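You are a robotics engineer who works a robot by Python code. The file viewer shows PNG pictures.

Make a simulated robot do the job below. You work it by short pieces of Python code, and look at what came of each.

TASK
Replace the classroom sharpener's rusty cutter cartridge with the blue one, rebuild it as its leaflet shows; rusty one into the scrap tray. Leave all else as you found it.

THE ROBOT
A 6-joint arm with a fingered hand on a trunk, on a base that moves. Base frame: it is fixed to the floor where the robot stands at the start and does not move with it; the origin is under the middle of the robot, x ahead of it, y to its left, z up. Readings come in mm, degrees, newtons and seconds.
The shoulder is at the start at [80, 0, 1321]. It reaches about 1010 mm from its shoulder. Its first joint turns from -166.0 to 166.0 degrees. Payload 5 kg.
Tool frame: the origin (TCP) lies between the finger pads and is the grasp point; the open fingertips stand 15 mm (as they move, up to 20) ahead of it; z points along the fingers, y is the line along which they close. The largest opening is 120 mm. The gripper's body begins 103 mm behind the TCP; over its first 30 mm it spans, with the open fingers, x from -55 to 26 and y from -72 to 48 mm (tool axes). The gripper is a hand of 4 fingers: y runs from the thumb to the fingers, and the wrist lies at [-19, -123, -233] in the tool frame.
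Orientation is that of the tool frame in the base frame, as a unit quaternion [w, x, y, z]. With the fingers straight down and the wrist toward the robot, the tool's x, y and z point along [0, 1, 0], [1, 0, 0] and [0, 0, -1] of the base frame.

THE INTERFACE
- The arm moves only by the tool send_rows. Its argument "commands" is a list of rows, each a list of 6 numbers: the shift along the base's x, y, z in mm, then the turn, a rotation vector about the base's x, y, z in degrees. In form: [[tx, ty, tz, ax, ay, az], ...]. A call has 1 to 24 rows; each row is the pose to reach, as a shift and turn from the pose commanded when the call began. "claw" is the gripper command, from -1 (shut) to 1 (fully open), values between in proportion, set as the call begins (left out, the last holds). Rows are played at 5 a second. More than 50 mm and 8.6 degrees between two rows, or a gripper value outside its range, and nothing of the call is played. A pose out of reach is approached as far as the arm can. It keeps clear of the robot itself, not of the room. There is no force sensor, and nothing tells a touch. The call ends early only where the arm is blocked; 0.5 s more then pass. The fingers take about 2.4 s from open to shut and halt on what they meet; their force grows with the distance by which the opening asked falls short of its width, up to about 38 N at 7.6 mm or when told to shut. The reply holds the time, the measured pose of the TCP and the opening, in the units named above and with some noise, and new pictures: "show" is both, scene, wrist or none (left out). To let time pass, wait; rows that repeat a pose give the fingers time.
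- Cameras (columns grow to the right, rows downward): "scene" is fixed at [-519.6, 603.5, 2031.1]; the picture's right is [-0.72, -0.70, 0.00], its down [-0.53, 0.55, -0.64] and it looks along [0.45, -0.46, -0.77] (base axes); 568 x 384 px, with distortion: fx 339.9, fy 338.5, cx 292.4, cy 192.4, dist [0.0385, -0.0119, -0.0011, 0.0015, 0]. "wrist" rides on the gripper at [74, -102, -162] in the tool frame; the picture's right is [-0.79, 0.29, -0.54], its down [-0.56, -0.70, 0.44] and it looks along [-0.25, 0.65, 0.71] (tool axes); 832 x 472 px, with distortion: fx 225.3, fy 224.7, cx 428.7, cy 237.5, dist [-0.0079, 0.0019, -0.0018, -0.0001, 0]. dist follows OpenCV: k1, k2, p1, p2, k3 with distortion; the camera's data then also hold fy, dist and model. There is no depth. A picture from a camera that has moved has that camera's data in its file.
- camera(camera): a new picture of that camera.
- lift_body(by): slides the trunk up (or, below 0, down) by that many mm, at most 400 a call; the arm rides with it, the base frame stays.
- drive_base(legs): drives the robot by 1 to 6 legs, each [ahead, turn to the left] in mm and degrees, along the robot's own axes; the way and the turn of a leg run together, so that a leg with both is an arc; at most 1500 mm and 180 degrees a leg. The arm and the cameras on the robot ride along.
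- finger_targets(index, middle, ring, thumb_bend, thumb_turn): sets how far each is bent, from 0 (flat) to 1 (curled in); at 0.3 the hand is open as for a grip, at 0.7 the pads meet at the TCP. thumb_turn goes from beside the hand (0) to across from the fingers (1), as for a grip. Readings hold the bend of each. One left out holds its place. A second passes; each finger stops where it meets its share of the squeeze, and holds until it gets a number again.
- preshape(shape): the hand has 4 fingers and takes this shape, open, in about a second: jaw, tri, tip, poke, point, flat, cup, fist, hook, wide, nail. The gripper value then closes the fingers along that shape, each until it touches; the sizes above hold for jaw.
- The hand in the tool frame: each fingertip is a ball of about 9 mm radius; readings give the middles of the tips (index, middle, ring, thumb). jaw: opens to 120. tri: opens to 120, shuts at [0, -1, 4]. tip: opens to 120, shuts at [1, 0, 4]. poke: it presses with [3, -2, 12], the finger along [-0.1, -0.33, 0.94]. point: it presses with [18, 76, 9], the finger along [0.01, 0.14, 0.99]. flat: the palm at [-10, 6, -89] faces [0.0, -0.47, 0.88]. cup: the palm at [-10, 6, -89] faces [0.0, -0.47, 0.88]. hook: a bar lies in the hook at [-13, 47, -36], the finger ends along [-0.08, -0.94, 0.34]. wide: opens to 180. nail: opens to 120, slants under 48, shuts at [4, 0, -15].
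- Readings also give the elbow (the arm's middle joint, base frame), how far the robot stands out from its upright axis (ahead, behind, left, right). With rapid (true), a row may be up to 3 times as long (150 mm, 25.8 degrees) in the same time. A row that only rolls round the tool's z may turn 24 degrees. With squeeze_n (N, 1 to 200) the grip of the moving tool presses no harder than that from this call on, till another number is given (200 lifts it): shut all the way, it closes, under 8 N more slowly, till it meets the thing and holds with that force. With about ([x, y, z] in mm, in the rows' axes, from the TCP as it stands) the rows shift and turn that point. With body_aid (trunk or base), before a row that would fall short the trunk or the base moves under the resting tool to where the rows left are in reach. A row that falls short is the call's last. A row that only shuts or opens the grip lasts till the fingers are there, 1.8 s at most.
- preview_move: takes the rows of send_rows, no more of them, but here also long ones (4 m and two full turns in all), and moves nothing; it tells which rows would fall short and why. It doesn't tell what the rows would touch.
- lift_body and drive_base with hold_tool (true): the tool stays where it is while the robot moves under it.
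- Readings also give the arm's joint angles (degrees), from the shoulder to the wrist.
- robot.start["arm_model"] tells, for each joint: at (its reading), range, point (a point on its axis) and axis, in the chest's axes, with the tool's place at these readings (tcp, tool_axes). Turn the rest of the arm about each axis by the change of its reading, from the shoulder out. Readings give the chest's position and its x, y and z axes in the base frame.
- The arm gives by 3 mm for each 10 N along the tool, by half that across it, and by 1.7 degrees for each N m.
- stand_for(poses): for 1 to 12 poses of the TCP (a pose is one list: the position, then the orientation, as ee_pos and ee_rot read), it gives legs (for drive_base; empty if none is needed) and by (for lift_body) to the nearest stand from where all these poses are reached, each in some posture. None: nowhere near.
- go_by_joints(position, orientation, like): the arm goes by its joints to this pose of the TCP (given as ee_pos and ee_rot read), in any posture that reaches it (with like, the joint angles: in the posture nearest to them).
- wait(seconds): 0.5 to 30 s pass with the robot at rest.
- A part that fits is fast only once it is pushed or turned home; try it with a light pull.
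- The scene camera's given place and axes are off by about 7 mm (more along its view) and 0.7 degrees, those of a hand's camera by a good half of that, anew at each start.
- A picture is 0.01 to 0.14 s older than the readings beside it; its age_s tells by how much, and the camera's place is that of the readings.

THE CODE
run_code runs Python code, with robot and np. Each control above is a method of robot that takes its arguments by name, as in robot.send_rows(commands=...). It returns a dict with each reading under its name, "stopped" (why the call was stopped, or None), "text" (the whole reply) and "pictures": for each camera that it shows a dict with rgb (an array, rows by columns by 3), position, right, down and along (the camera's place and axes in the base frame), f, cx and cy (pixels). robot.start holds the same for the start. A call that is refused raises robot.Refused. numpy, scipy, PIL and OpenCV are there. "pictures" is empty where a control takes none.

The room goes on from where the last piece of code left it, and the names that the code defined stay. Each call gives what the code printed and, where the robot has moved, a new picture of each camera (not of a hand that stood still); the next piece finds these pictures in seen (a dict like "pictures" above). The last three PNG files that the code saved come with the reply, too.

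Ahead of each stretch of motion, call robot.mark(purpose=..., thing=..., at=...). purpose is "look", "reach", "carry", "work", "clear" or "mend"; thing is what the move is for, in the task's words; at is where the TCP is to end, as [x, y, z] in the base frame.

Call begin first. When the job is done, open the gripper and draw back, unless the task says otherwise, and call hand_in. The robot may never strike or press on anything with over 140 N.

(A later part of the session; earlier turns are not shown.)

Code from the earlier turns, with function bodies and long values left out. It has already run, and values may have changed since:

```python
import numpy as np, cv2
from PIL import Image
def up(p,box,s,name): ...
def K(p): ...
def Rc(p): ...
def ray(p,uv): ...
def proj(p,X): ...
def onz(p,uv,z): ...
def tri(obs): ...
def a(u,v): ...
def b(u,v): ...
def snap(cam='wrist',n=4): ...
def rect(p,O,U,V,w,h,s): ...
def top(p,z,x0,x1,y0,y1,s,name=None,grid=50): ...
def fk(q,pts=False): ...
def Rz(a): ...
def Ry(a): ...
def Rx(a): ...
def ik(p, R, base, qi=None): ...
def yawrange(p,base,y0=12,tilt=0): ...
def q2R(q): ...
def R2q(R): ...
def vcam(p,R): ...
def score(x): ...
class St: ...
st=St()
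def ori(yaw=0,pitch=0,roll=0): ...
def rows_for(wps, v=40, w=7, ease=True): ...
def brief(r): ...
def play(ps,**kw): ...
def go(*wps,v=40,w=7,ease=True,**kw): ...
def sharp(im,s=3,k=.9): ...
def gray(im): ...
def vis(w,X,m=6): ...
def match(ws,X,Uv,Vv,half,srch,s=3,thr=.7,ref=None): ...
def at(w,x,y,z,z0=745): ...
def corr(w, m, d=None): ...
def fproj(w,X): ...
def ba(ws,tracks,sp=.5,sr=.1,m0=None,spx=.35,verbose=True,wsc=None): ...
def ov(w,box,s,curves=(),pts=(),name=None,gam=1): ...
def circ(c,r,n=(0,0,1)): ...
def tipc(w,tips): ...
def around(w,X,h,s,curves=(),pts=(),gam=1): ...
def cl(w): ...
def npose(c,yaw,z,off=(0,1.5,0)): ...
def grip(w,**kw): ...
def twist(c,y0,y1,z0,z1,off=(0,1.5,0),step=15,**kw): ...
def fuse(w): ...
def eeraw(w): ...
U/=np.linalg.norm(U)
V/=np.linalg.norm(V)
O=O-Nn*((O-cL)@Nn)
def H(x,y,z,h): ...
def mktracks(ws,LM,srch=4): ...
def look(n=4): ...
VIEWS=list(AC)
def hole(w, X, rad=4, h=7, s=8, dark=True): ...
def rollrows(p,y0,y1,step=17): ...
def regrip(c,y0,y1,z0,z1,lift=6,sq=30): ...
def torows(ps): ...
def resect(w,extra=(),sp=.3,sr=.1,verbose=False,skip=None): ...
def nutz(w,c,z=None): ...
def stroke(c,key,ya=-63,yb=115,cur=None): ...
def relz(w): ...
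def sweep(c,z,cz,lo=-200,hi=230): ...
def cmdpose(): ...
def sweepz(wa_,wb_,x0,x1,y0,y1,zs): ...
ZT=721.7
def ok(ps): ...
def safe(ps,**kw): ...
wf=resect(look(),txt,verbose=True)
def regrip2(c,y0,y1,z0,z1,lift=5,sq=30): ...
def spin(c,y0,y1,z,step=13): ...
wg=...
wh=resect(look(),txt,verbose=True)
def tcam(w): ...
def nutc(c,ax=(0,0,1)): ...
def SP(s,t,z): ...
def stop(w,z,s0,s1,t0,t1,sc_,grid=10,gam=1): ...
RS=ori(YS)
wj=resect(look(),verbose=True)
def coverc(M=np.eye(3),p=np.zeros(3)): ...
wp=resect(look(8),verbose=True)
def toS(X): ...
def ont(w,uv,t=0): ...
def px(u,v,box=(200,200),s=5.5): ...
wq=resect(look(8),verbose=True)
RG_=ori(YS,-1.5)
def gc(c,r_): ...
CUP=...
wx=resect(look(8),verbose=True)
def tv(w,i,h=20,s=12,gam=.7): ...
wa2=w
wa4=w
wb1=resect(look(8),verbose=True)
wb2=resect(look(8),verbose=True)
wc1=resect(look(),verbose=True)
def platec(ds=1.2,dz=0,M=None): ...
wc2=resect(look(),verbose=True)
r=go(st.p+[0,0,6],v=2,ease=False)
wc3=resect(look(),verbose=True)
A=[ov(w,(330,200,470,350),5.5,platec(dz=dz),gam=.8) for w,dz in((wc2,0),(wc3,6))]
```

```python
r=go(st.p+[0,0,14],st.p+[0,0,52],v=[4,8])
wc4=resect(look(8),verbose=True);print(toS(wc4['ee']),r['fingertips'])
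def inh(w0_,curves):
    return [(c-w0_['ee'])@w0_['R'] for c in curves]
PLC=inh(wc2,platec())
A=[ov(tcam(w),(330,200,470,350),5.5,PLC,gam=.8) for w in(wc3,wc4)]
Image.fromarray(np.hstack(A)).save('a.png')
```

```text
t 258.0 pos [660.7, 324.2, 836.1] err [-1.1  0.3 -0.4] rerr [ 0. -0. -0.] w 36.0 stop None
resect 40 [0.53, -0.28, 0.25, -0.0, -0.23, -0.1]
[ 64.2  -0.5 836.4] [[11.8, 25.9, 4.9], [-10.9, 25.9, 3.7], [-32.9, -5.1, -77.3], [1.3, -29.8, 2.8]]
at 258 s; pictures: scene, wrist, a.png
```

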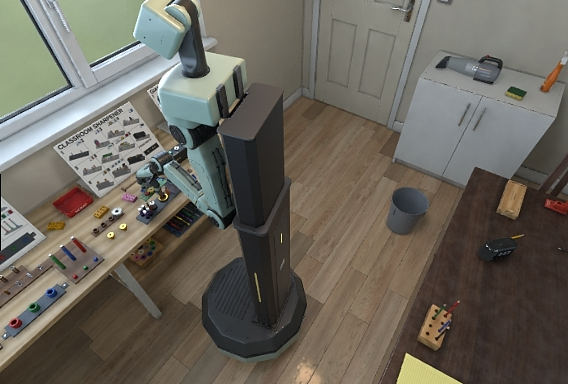

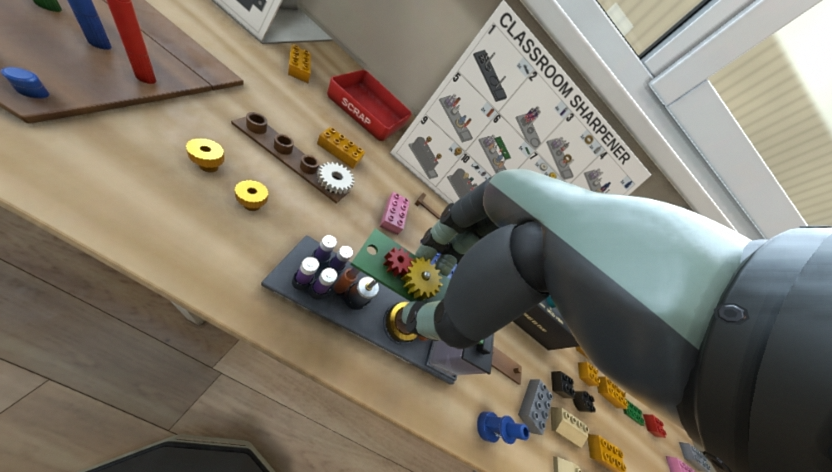

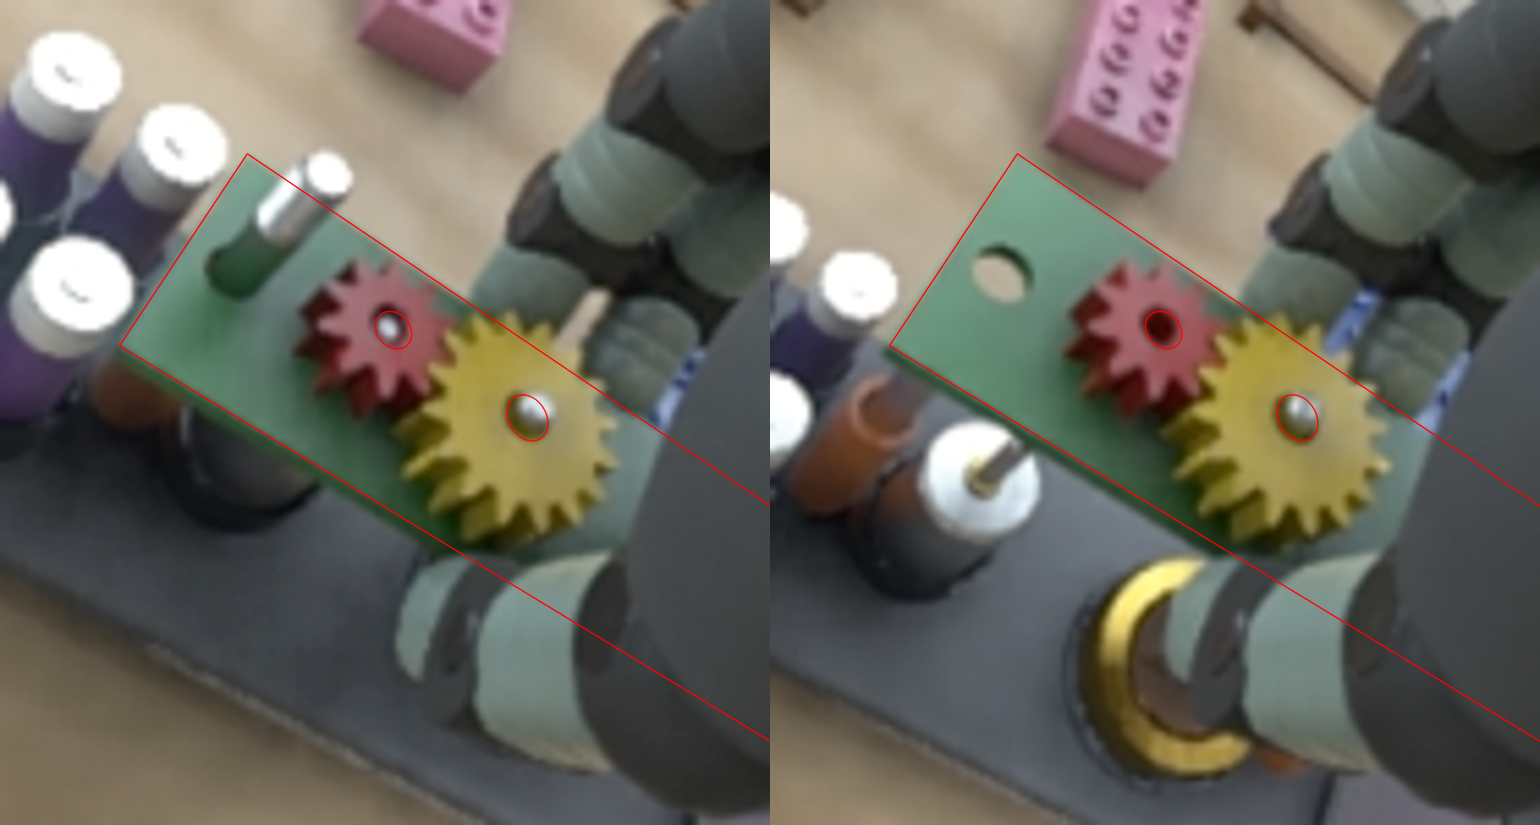

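```python
dC=CUP[2]-CUP[0];dC/=np.linalg.norm(dC);YC=np.degrees(np.arctan2(-dC[0],dC[1]));print(YC)
PP=CUP[0]+104*dC;RP=ori(YC,-1.5)
r=safe(rows_for([(np.array([715,545,832.]),RP),(np.r_[PP[:2],790],RP),(np.r_[PP[:2],750],RP)],v=[26,20,11]))
wd1=resect(look(8),verbose=True);print(wd1['ee']-PP,r['fingertips'])
ov(wd1,(300,180,500,380),5.5,[c@wd1['R'].T+wd1['ee'] for c in PLC]+[circ(CUP[0]+k*40*dC,11) for k in(1,2,3)],gam=.8,name='a.png');
```

```text
11.738214449951592
t 261.8 pos [723.1, 595.4, 750.1] err [0.4 0.1 0.1] rerr [-0.3  0.2  0.3] w 36.0 stop None
resect 3 [-0.19, -0.2, 0.36, -0.09, -0.21, -0.1]
[ 0.2 -0.1 10.2] [[10.8, 25.9, 5.3], [-11.1, 25.5, 4.8], [-32.9, -5.1, -77.3], [0.0, -29.2, 2.8]]
at 262 s; pictures: scene, wrist, a.png
```

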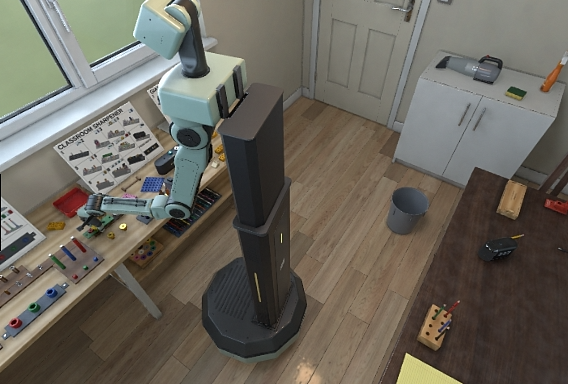

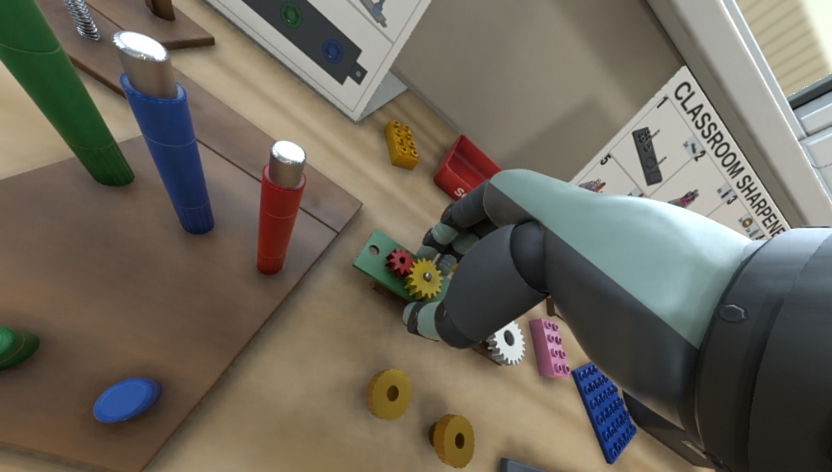

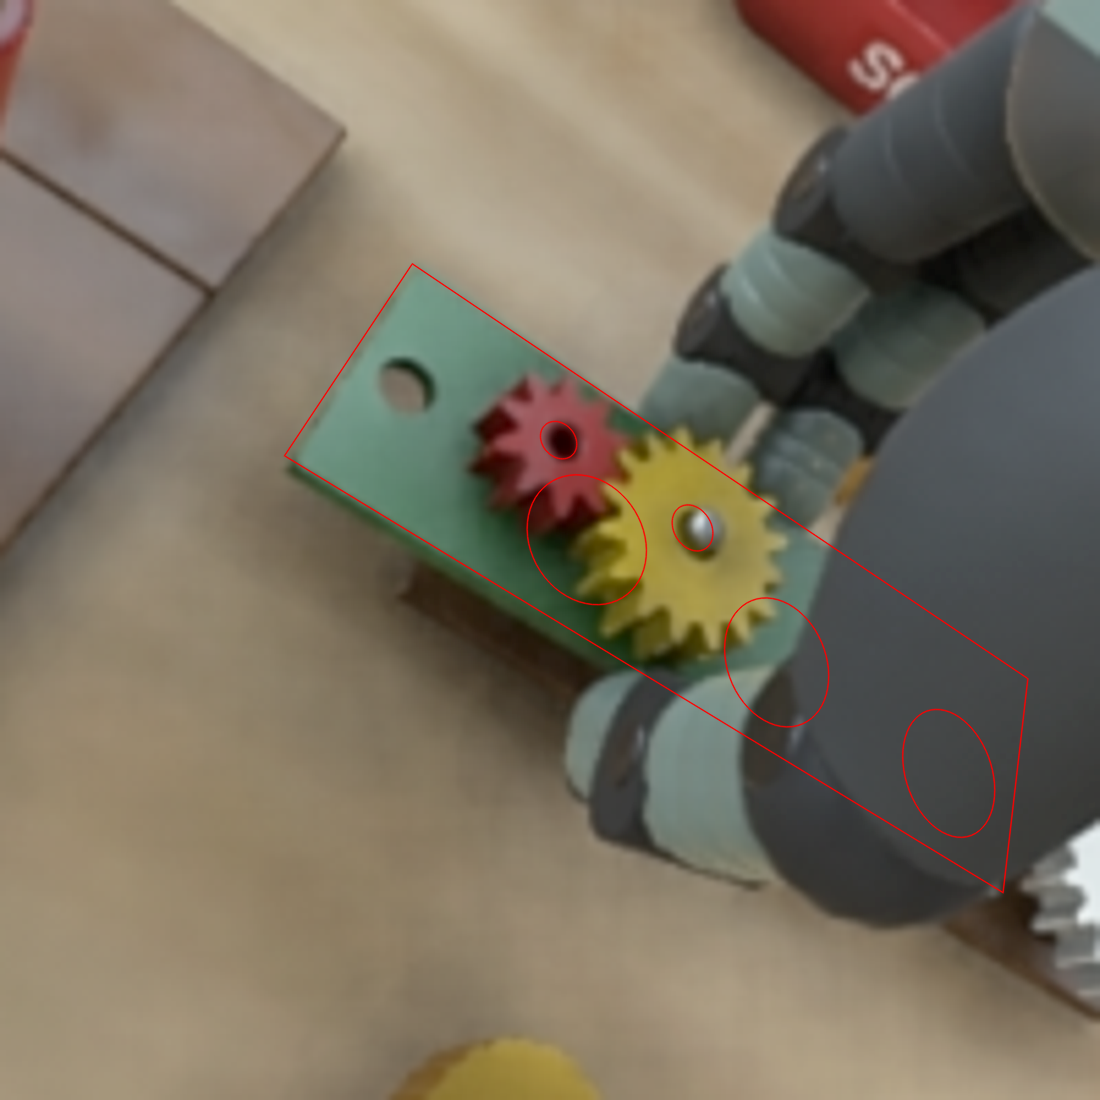

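```python
r=go(np.r_[st.p[:2],743.9],v=1.6,ease=False)
wd2=resect(look(),verbose=True);print(wd2['ee']-PP)
robot.mark(purpose='clear',thing='green plate',at=[723,595,790])
r=play([(st.p,st.R)]*2,claw=cl(52))
wd3=resect(look(8),verbose=True);print(wd3['ee']-PP)
PLATE_GRIP=(st.p.copy(),st.R.copy())
A=[ov(tcam(w),(330,200,470,350),5.5,PLC,gam=.8) for w in(wd2,wd3)]
Image.fromarray(np.hstack(A)).save('a.png')
```

```text
t 263.0 pos [721.9, 594.8, 742.9] err [-0.8 -0.5 -1. ] rerr [-0.1 -0.1  0.2] w 36.0 stop None
[-0.8 -0.5  2.6]
t 264.5 pos [721.9, 596.0, 743.4] err [-0.8  0.7 -0.5] rerr [-0.2  0.1  0.1] w 52.3 stop None
resect 7 [0.14, -0.22, 0.49, -0.12, -0.19, -0.03]
[-0.7  0.4  3.6]
at 265 s; pictures: scene, wrist, a.png
```

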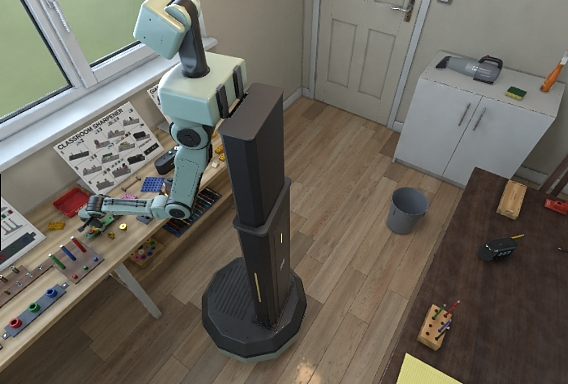

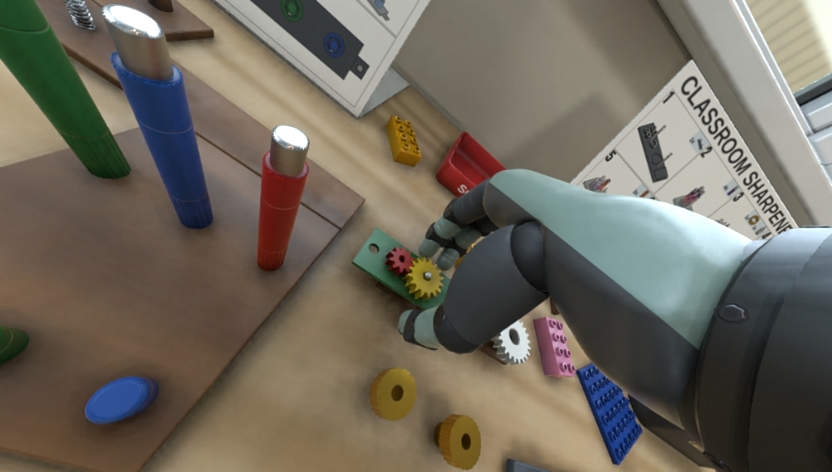

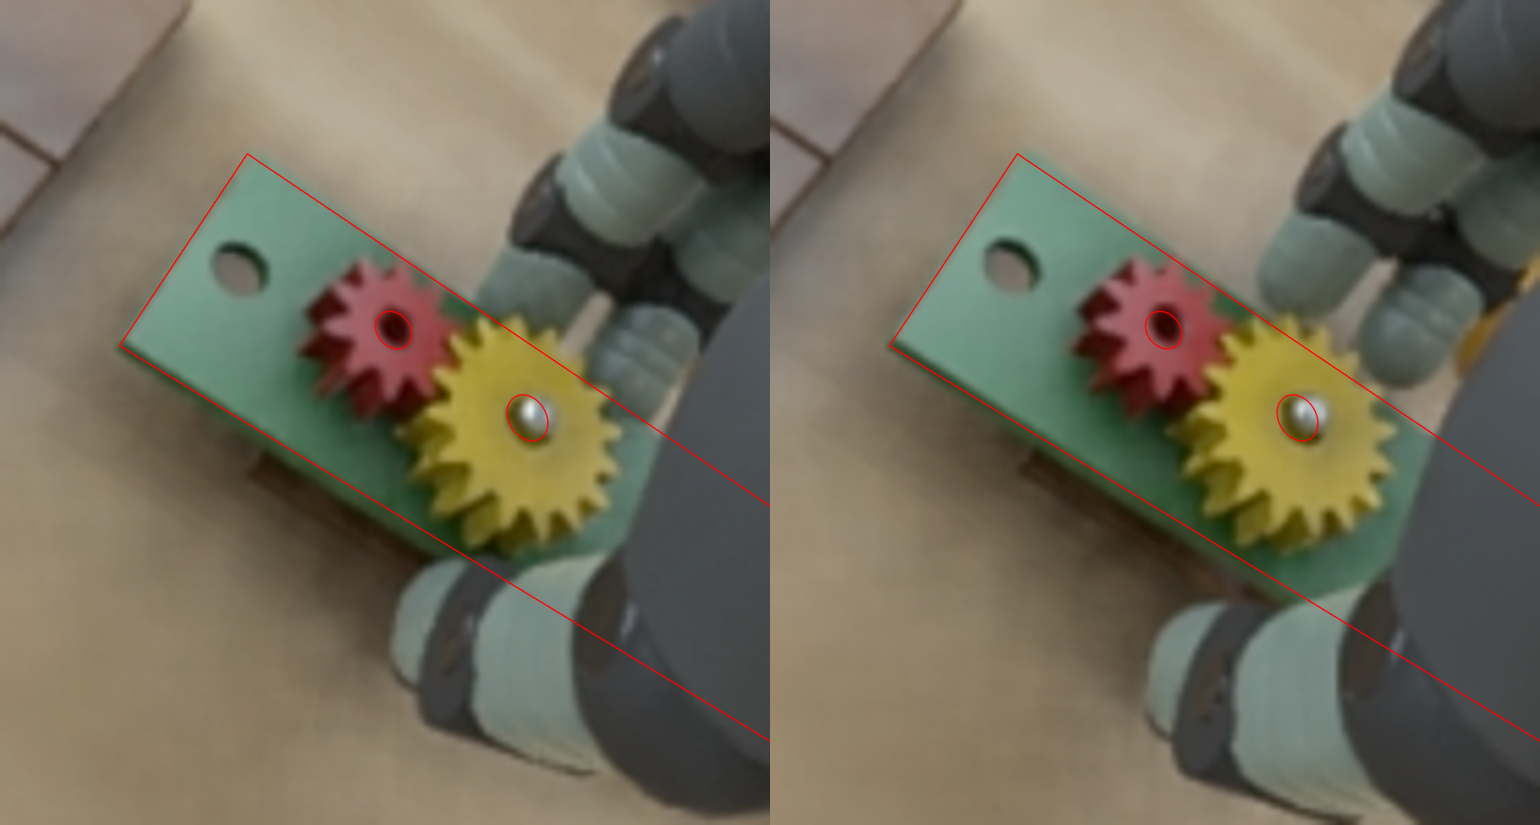

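```python
r=go(st.p+[0,0,45],v=14)
wd4=resect(look(8),verbose=True)
robot.mark(purpose='reach',thing='rusty cutter cartridge',at=SP(32.3,0,775).round().tolist())
r=safe(rows_for([(np.array([715,500,850.]),ori(13)),(SP(12,12,845),RS)],v=35),claw=cl(44))
we1=resect(look(8),verbose=True)
ov(we1,(230,200,540,460),5,name='a.png',gam=.75);
```

```text
t 265.9 pos [722.3, 594.2, 790.0] err [-0.4 -1.1  1.1] rerr [-0.2  0.1  0. ] w 52.1 stop None
resect 9 [-0.29, -0.08, 0.26, -0.11, -0.02, 0.15]
t 268.6 pos [687.8, 277.3, 845.3] err [0.2 0.2 0.3] rerr [ 0.2 -0.3  0.1] w 45.5 stop None
resect 44 [-0.13, -0.1, -0.06, -0.17, -0.04, 0.1]
at 269 s; pictures: scene, wrist, a.png
```

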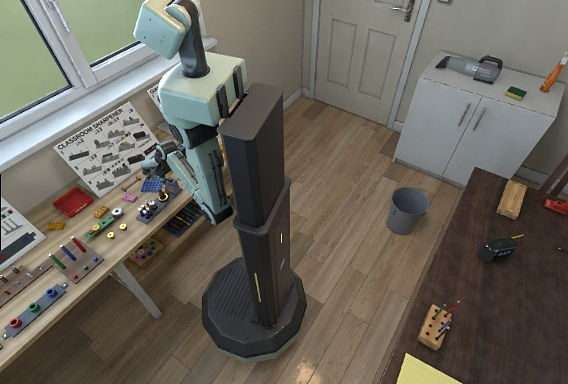

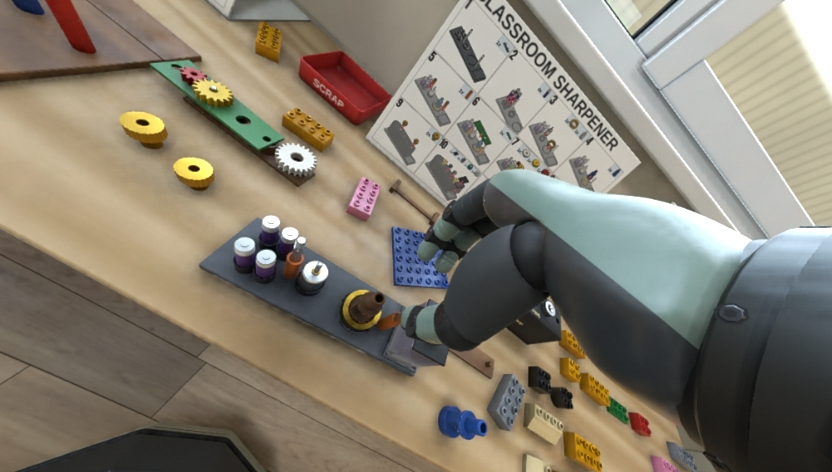

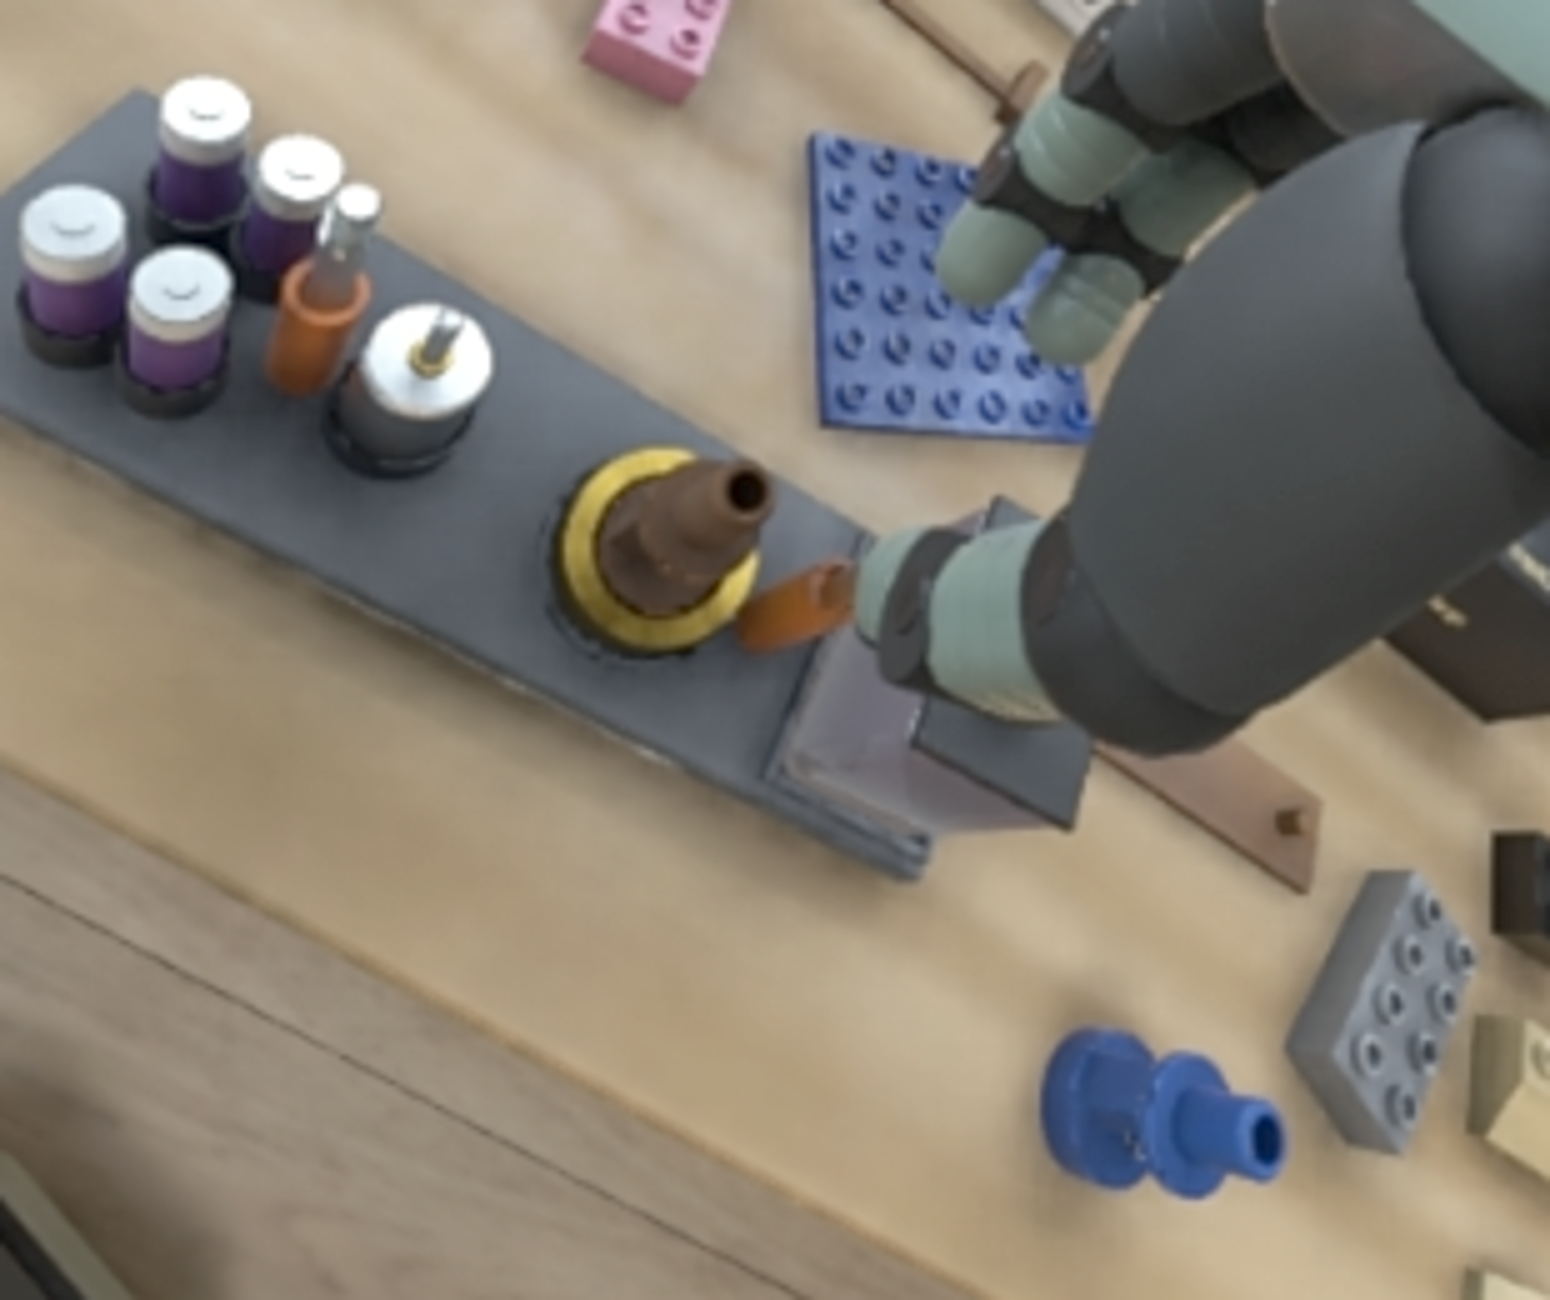

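```python
obs=[(we1,(230+1267.5/5-.5,200+1136.5/5-.5)),(VIEWS[0],b(918,638)),(VIEWS[3],(130+841.5/2.6-.5,1013.5/2.6-.5))]
BT,e=tri(obs);print(BT,e)
BT2=[hole(w,BT,rad=4,h=6) for w in(we1,VIEWS[0],wg,wh,wp,wq)];print(BT2)
BT=np.mean(BT2,0)
def cart(c,z0,prof):
    return [circ([c[0],c[1],z0+h],r_) for h,r_ in prof]
prof=[(0,15),(10,15),(42,12),(46,12),(46,7),(69,7),(70.5,4)]
A=[around(w,[BT[0],BT[1],755],38,6.5,cart(BT,ZT,prof),gam=.7) for w in(VIEWS[0],wj,wf)]
B=[around(w,[BT[0],BT[1],755],38,6.5,gam=.7) for w in(VIEWS[0],wj,wf)]
Image.fromarray(np.vstack([np.hstack(A),np.hstack(B)])).save('a.png')
A=[around(we1,SP(32.3,0,760),35,10,cart(SP(32.3,0,0),727.7,prof)+[circ(SP(32.3,0,740),21),circ(SP(32.3,0,740),15.5)],gam=.7),around(we1,SP(32.3,0,760),35,10,gam=.6)]
Image.fromarray(np.hstack(A)).save('b.png')
```

```text
[659.1 121.9 783.6] [0.6, 0.1, 0.5]
[array([659. , 121.4, 783.6]), array([658.3, 121.1, 783.6]), array([660. , 121.7, 783.6]), array([659.8, 121.6, 783.6]), array([659.6, 120.6, 783.6]), array([658.6, 121.4, 783.6])]
at 269 s; pictures: a.png, b.png
```

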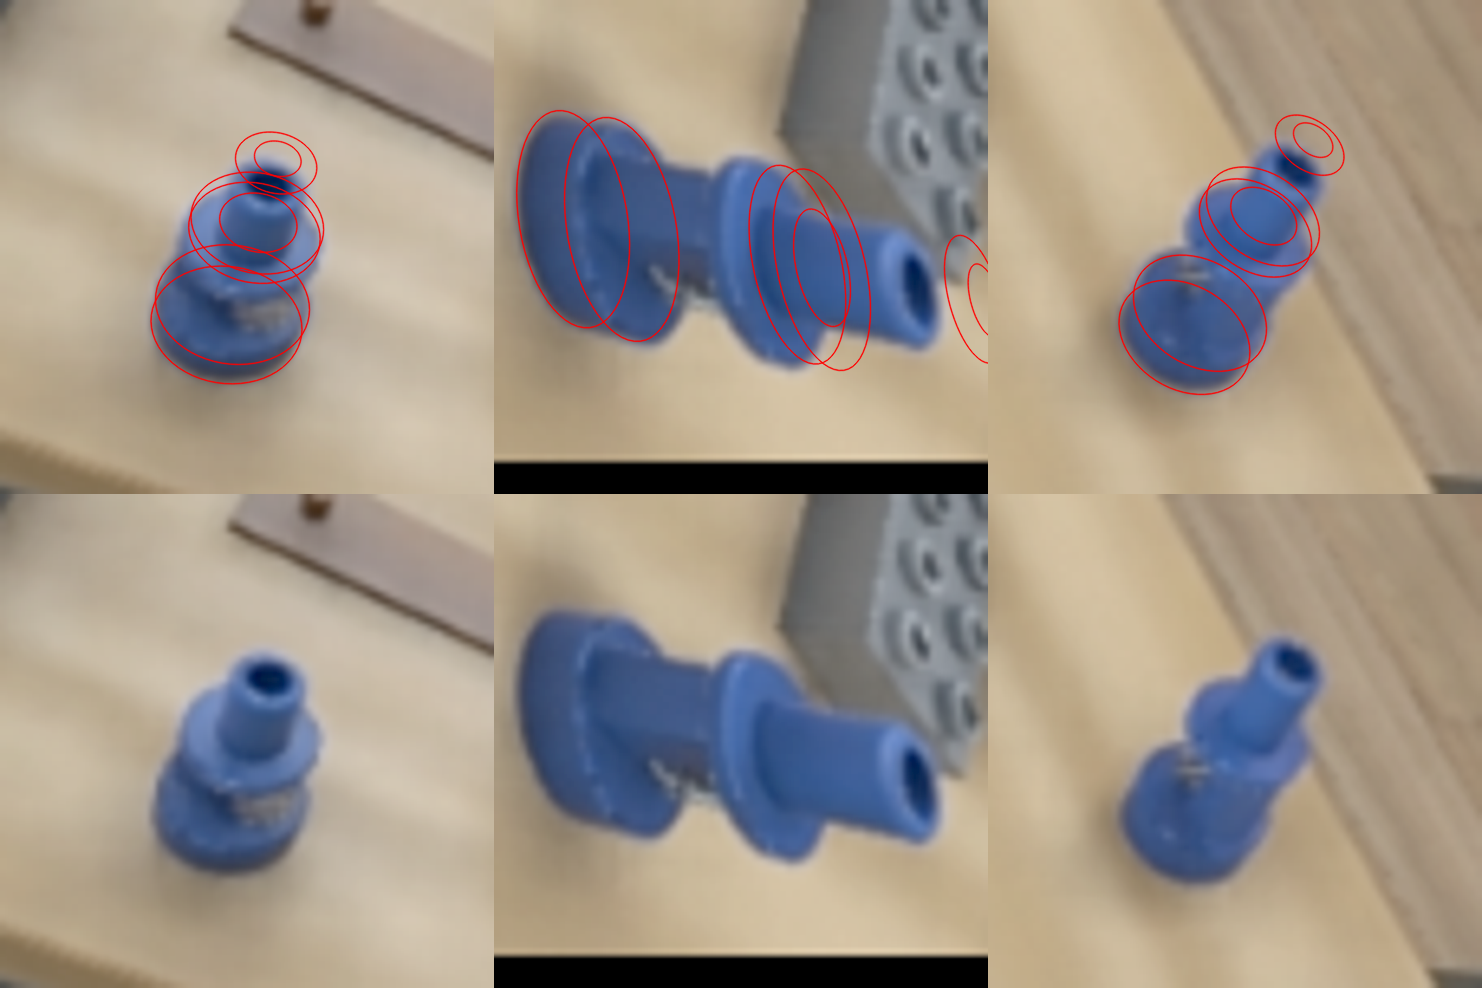

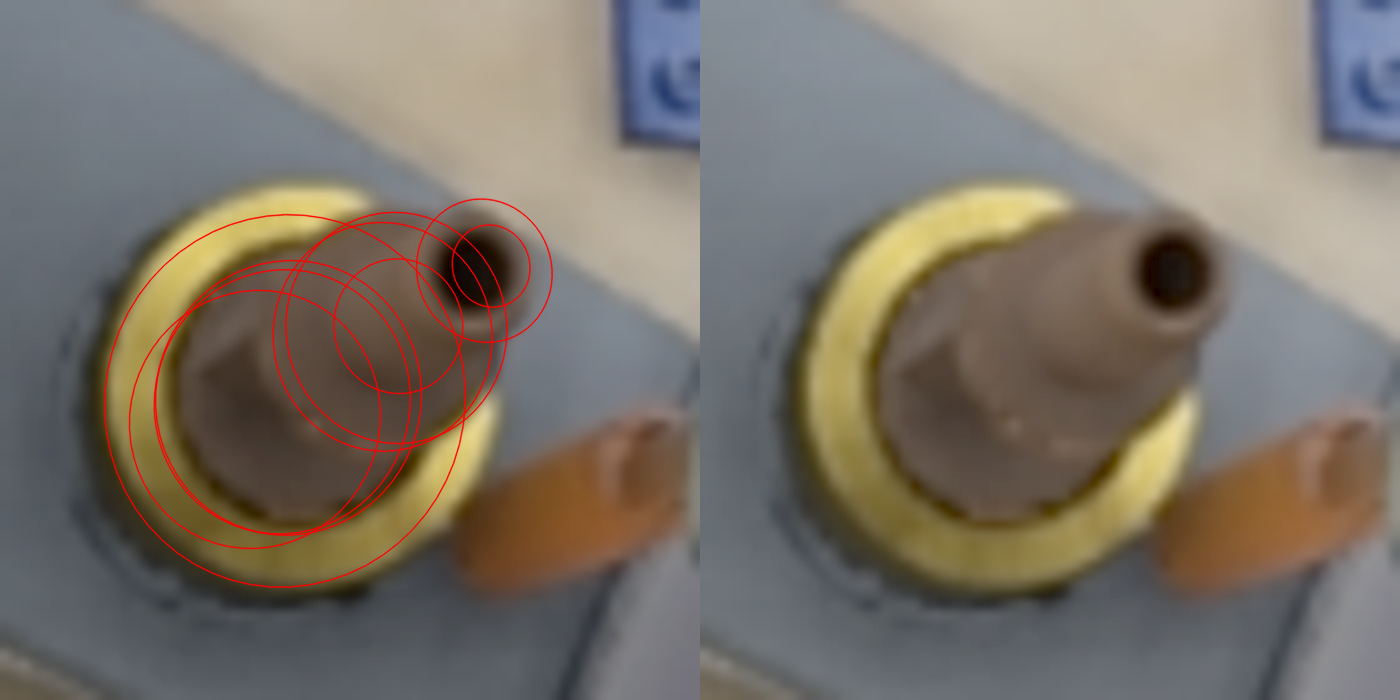

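```python
A=[top(w,750,850,1050,490,700,2.6,grid=25) for w in(wx,wa2,VIEWS[1])]
Image.fromarray(np.hstack(A)).save('a.png')
print(st.r['chest position'])
for cz in(1405,1350,1300):
    for yaw in(15,30):
        q,e=ik([915,612,780],ori(yaw),(169.7,203.7,25.6,cz));print(cz,yaw,q.round(),round(e,1))
# leaflet's left edge
print([(O+20*U+v*V).round() for v in(20,120,220,320)])
```

```text
[169.2, 203.7, 1405.0]
1405 15 [ -4.  53.   0.  12. -18. -30.  28.] 3.9
1405 30 [ -2.  53.   0.  12.   3. -27.  -5.] 5.0
1350 15 [ -4.  44.   0.  40. -12. -49.  20.] 0.0
1350 30 [ -2.  45.   0.  39.   2. -47.  -4.] 0.0
1300 15 [ -4.  43.   0.  52. -11. -59.  18.] 0.0
1300 30 [ -2.  43.   0.  51.   2. -57.  -3.] 0.0
[array([1051.,  521.,  984.]), array([1002.,  512.,  898.]), array([952., 503., 811.]), array([903., 495., 725.])]
at 269 s; pictures: a.png
```

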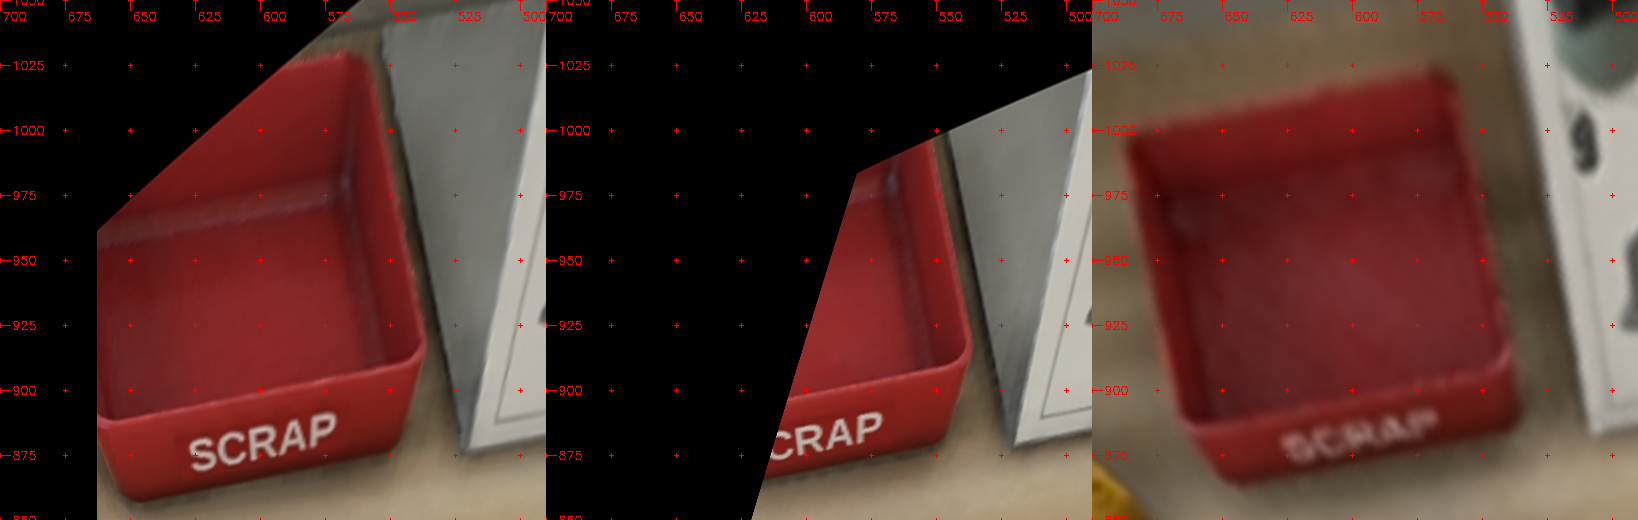

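```python
r=robot.lift_body(by=-65,hold_tool=True);st.r=r;st.p=cmdpose();print(r['chest position'],st.p)
r=go((SP(32.3,-3,828),RS),(SP(32.3,-3,789),RS),v=[20,11],claw=cl(30))
wf1=resect(look(8),verbose=True);t=r['fingertips'];print(toS(wf1['ee']),t)
RT=hole(wf1,SP(32.3,0,795.5),rad=3.7,h=6);print(toS(RT),toS(tri([(wf1,fproj(wf1,RT)),(we1,fproj(we1,hole(we1,SP(32.3,0,795.5),rad=3.7,h=6)))])[0]))
prof=[(0,14.5),(10.5,14.5),(36,12.5),(40,12.5),(40,7),(61,7),(62,3.7)]
ov(wf1,(350,210,480,350),7,cart(SP(32.3,0,0),733.5,prof[1:])+[circ(SP(32.3,0,745),22)],gam=.7,name='a.png');
```

```text
[169.5, 203.7, 1337.8] [686.9 277.8 844.8]
t 271.7 pos [668.4, 293.5, 788.4] err [ 0.8  1.  -0.6] rerr [-0.1 -0.1  0.1] w 31.4 stop None
resect 46 [-0.17, -0.97, -0.03, -0.14, -0.21, -0.06]
[ 32.1  -2.4 788.4] [[11.2, 24.7, 4.1], [-11.2, 24.9, 5.4], [-32.8, -7.8, -64.4], [-1.3, -24.4, 3.3]]
[ 33.7  -1.3 795.5] [ 32.1   1.1 792. ]
at 272 s; pictures: scene, wrist, a.png
```

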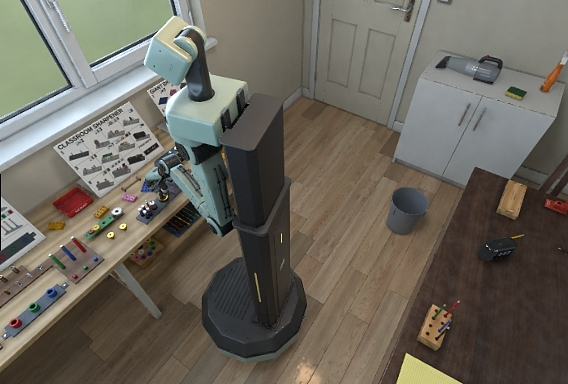

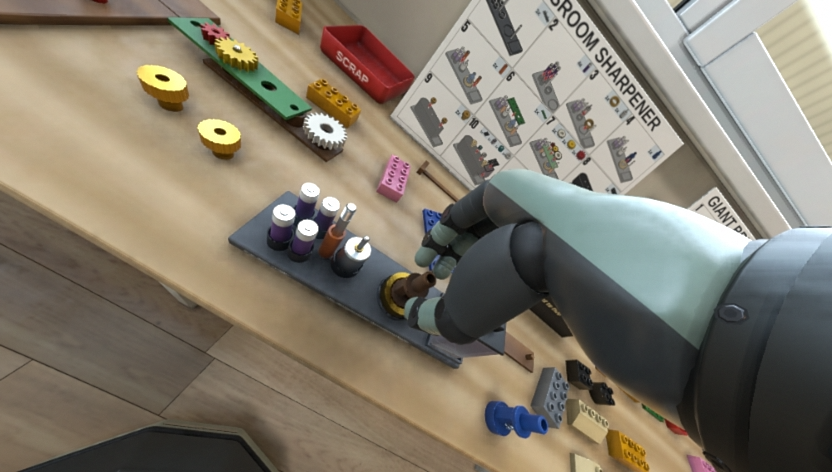

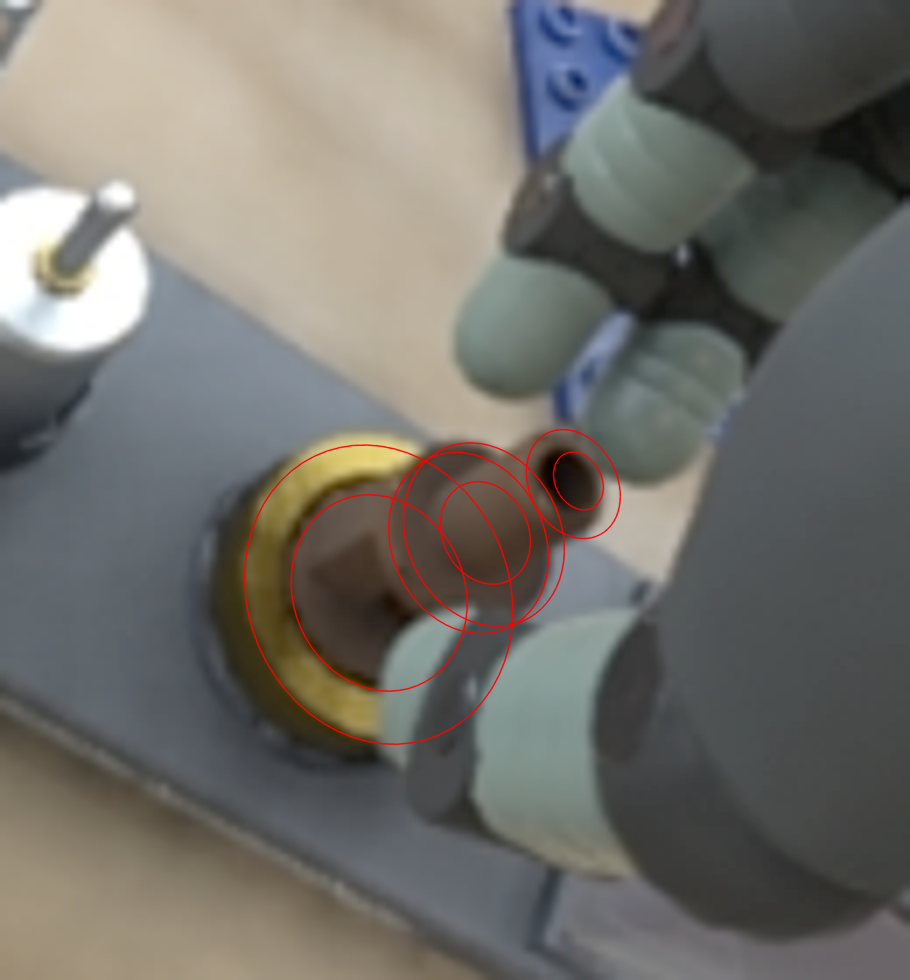

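```python
robot.mark(purpose='carry',thing='rusty cutter cartridge',at=[932,612,781])
q=(SP(32.4,-2.8,785.6),RS)
r=play([q]*3,claw=-1,squeeze_n=10);r=play([q])
wf2=resect(look(8),verbose=True);t=r['fingertips'];print(toS(wf2['ee']),t)
r=go(st.p+[0,0,8],v=3,ease=False)
wf3=resect(look(8),verbose=True);t=r['fingertips'];print(toS(wf3['ee']),t)
A=[ov(w,(360,220,470,340),7,cart(SP(32.3,.8,0),730+dz,prof[1:])+[circ(SP(32.3,.8,743),22)],gam=.7) for w,dz in((wf2,0),(wf3,8))]
Image.fromarray(np.hstack(A)).save('a.png')
```

```text
t 272.7 pos [668.4, 292.2, 785.6] err [ 0.7 -0.5  0. ] rerr [-0.1 -0.2  0.1] w 11.1 stop None
t 273.4 pos [668.9, 292.0, 785.5] err [ 1.2 -0.7 -0.1] rerr [-0.1 -0.3 -0. ] w 8.4 stop None
resect 47 [-0.06, -0.29, -0.01, -0.11, -0.1, 0.13]
[ 31.1  -2.  785.5] [[10.7, 11.8, 3.9], [-11.5, 12.2, 5.4], [-33.2, -7.8, -69.4], [-0.5, -14.2, 2.9]]
t 274.5 pos [668.9, 292.6, 793.1] err [ 1.2 -0.1 -0.5] rerr [-0.1 -0.3  0.1] w 7.1 stop None
resect 46 [-0.18, -0.41, 0.09, -0.13, -0.16, 0.01]
[ 31.6  -2.  793.2] [[11.5, 12.0, 5.3], [-10.8, 11.1, 5.2], [-33.1, -5.3, -79.0], [-0.5, -14.2, 2.9]]
at 274 s; pictures: scene, wrist, a.png
```

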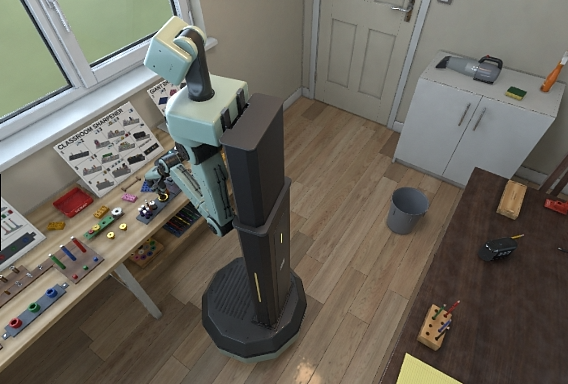

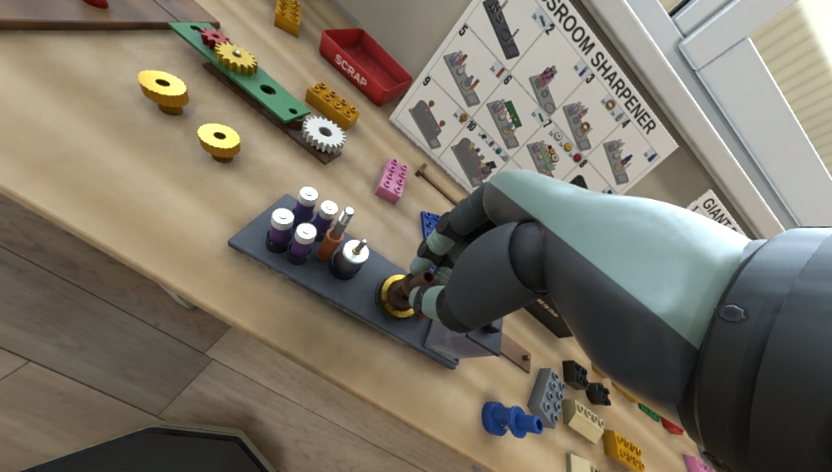

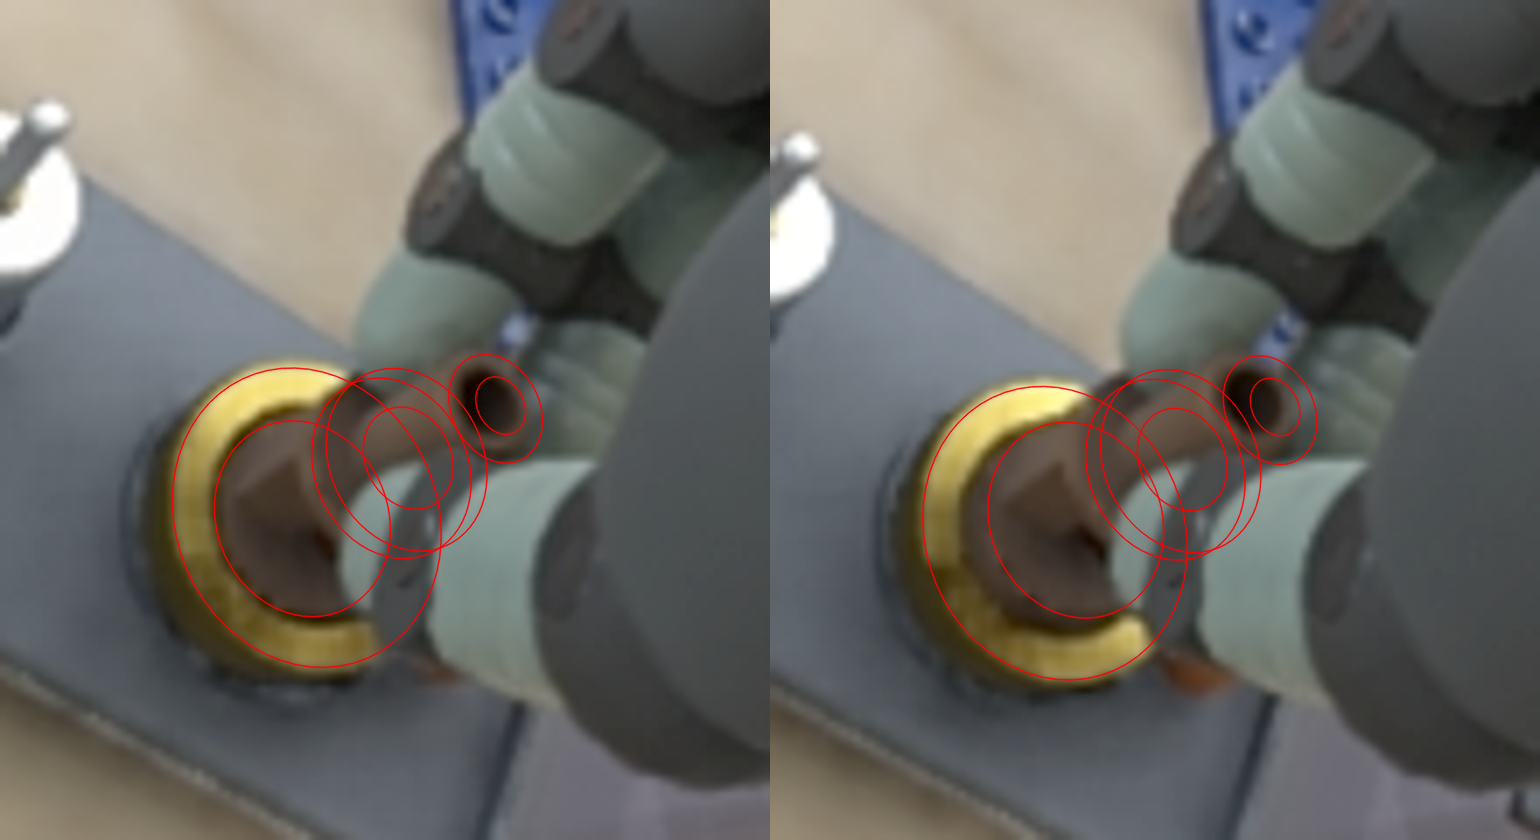

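```python
r=go(st.p+[0,0,12],st.p+[0,0,50],v=[6,16])
wf4=resect(look(8),verbose=True)
RTy=ori(24)
r=safe(rows_for([(np.array([790,450,848.]),ori(20)),(np.array([905,598,835.]),RTy),(np.array([930,612,815.]),RTy),(np.array([930,612,786.]),RTy)],v=[35,35,22,11]))
wf5=resect(look(8),verbose=True);print(r['joint angles'])
A=[ov(tcam(w),(340,200,490,360),5,gam=.7) for w in(wf4,wf5)]
Image.fromarray(np.hstack(A)).save('a.png')
```

```text
t 276.0 pos [668.0, 292.3, 843.4] err [ 0.3 -0.4 -0.2] rerr [-0.1 -0.2  0.1] w 4.1 stop None
resect 45 [-0.2, -0.27, 0.23, -0.07, -0.13, -0.0]
t 279.8 pos [930.5, 611.2, 786.6] err [ 0.5 -0.8  0.6] rerr [ 0.1  0.2 -0.2] w 2.8 stop None
resect 6 [-0.16, -0.42, 0.37, -0.11, -0.03, -0.05]
[-2.0, 47.5, 0.0, 36.6, -2.9, -47.3, 5.1]
at 280 s; pictures: scene, wrist, a.png
```

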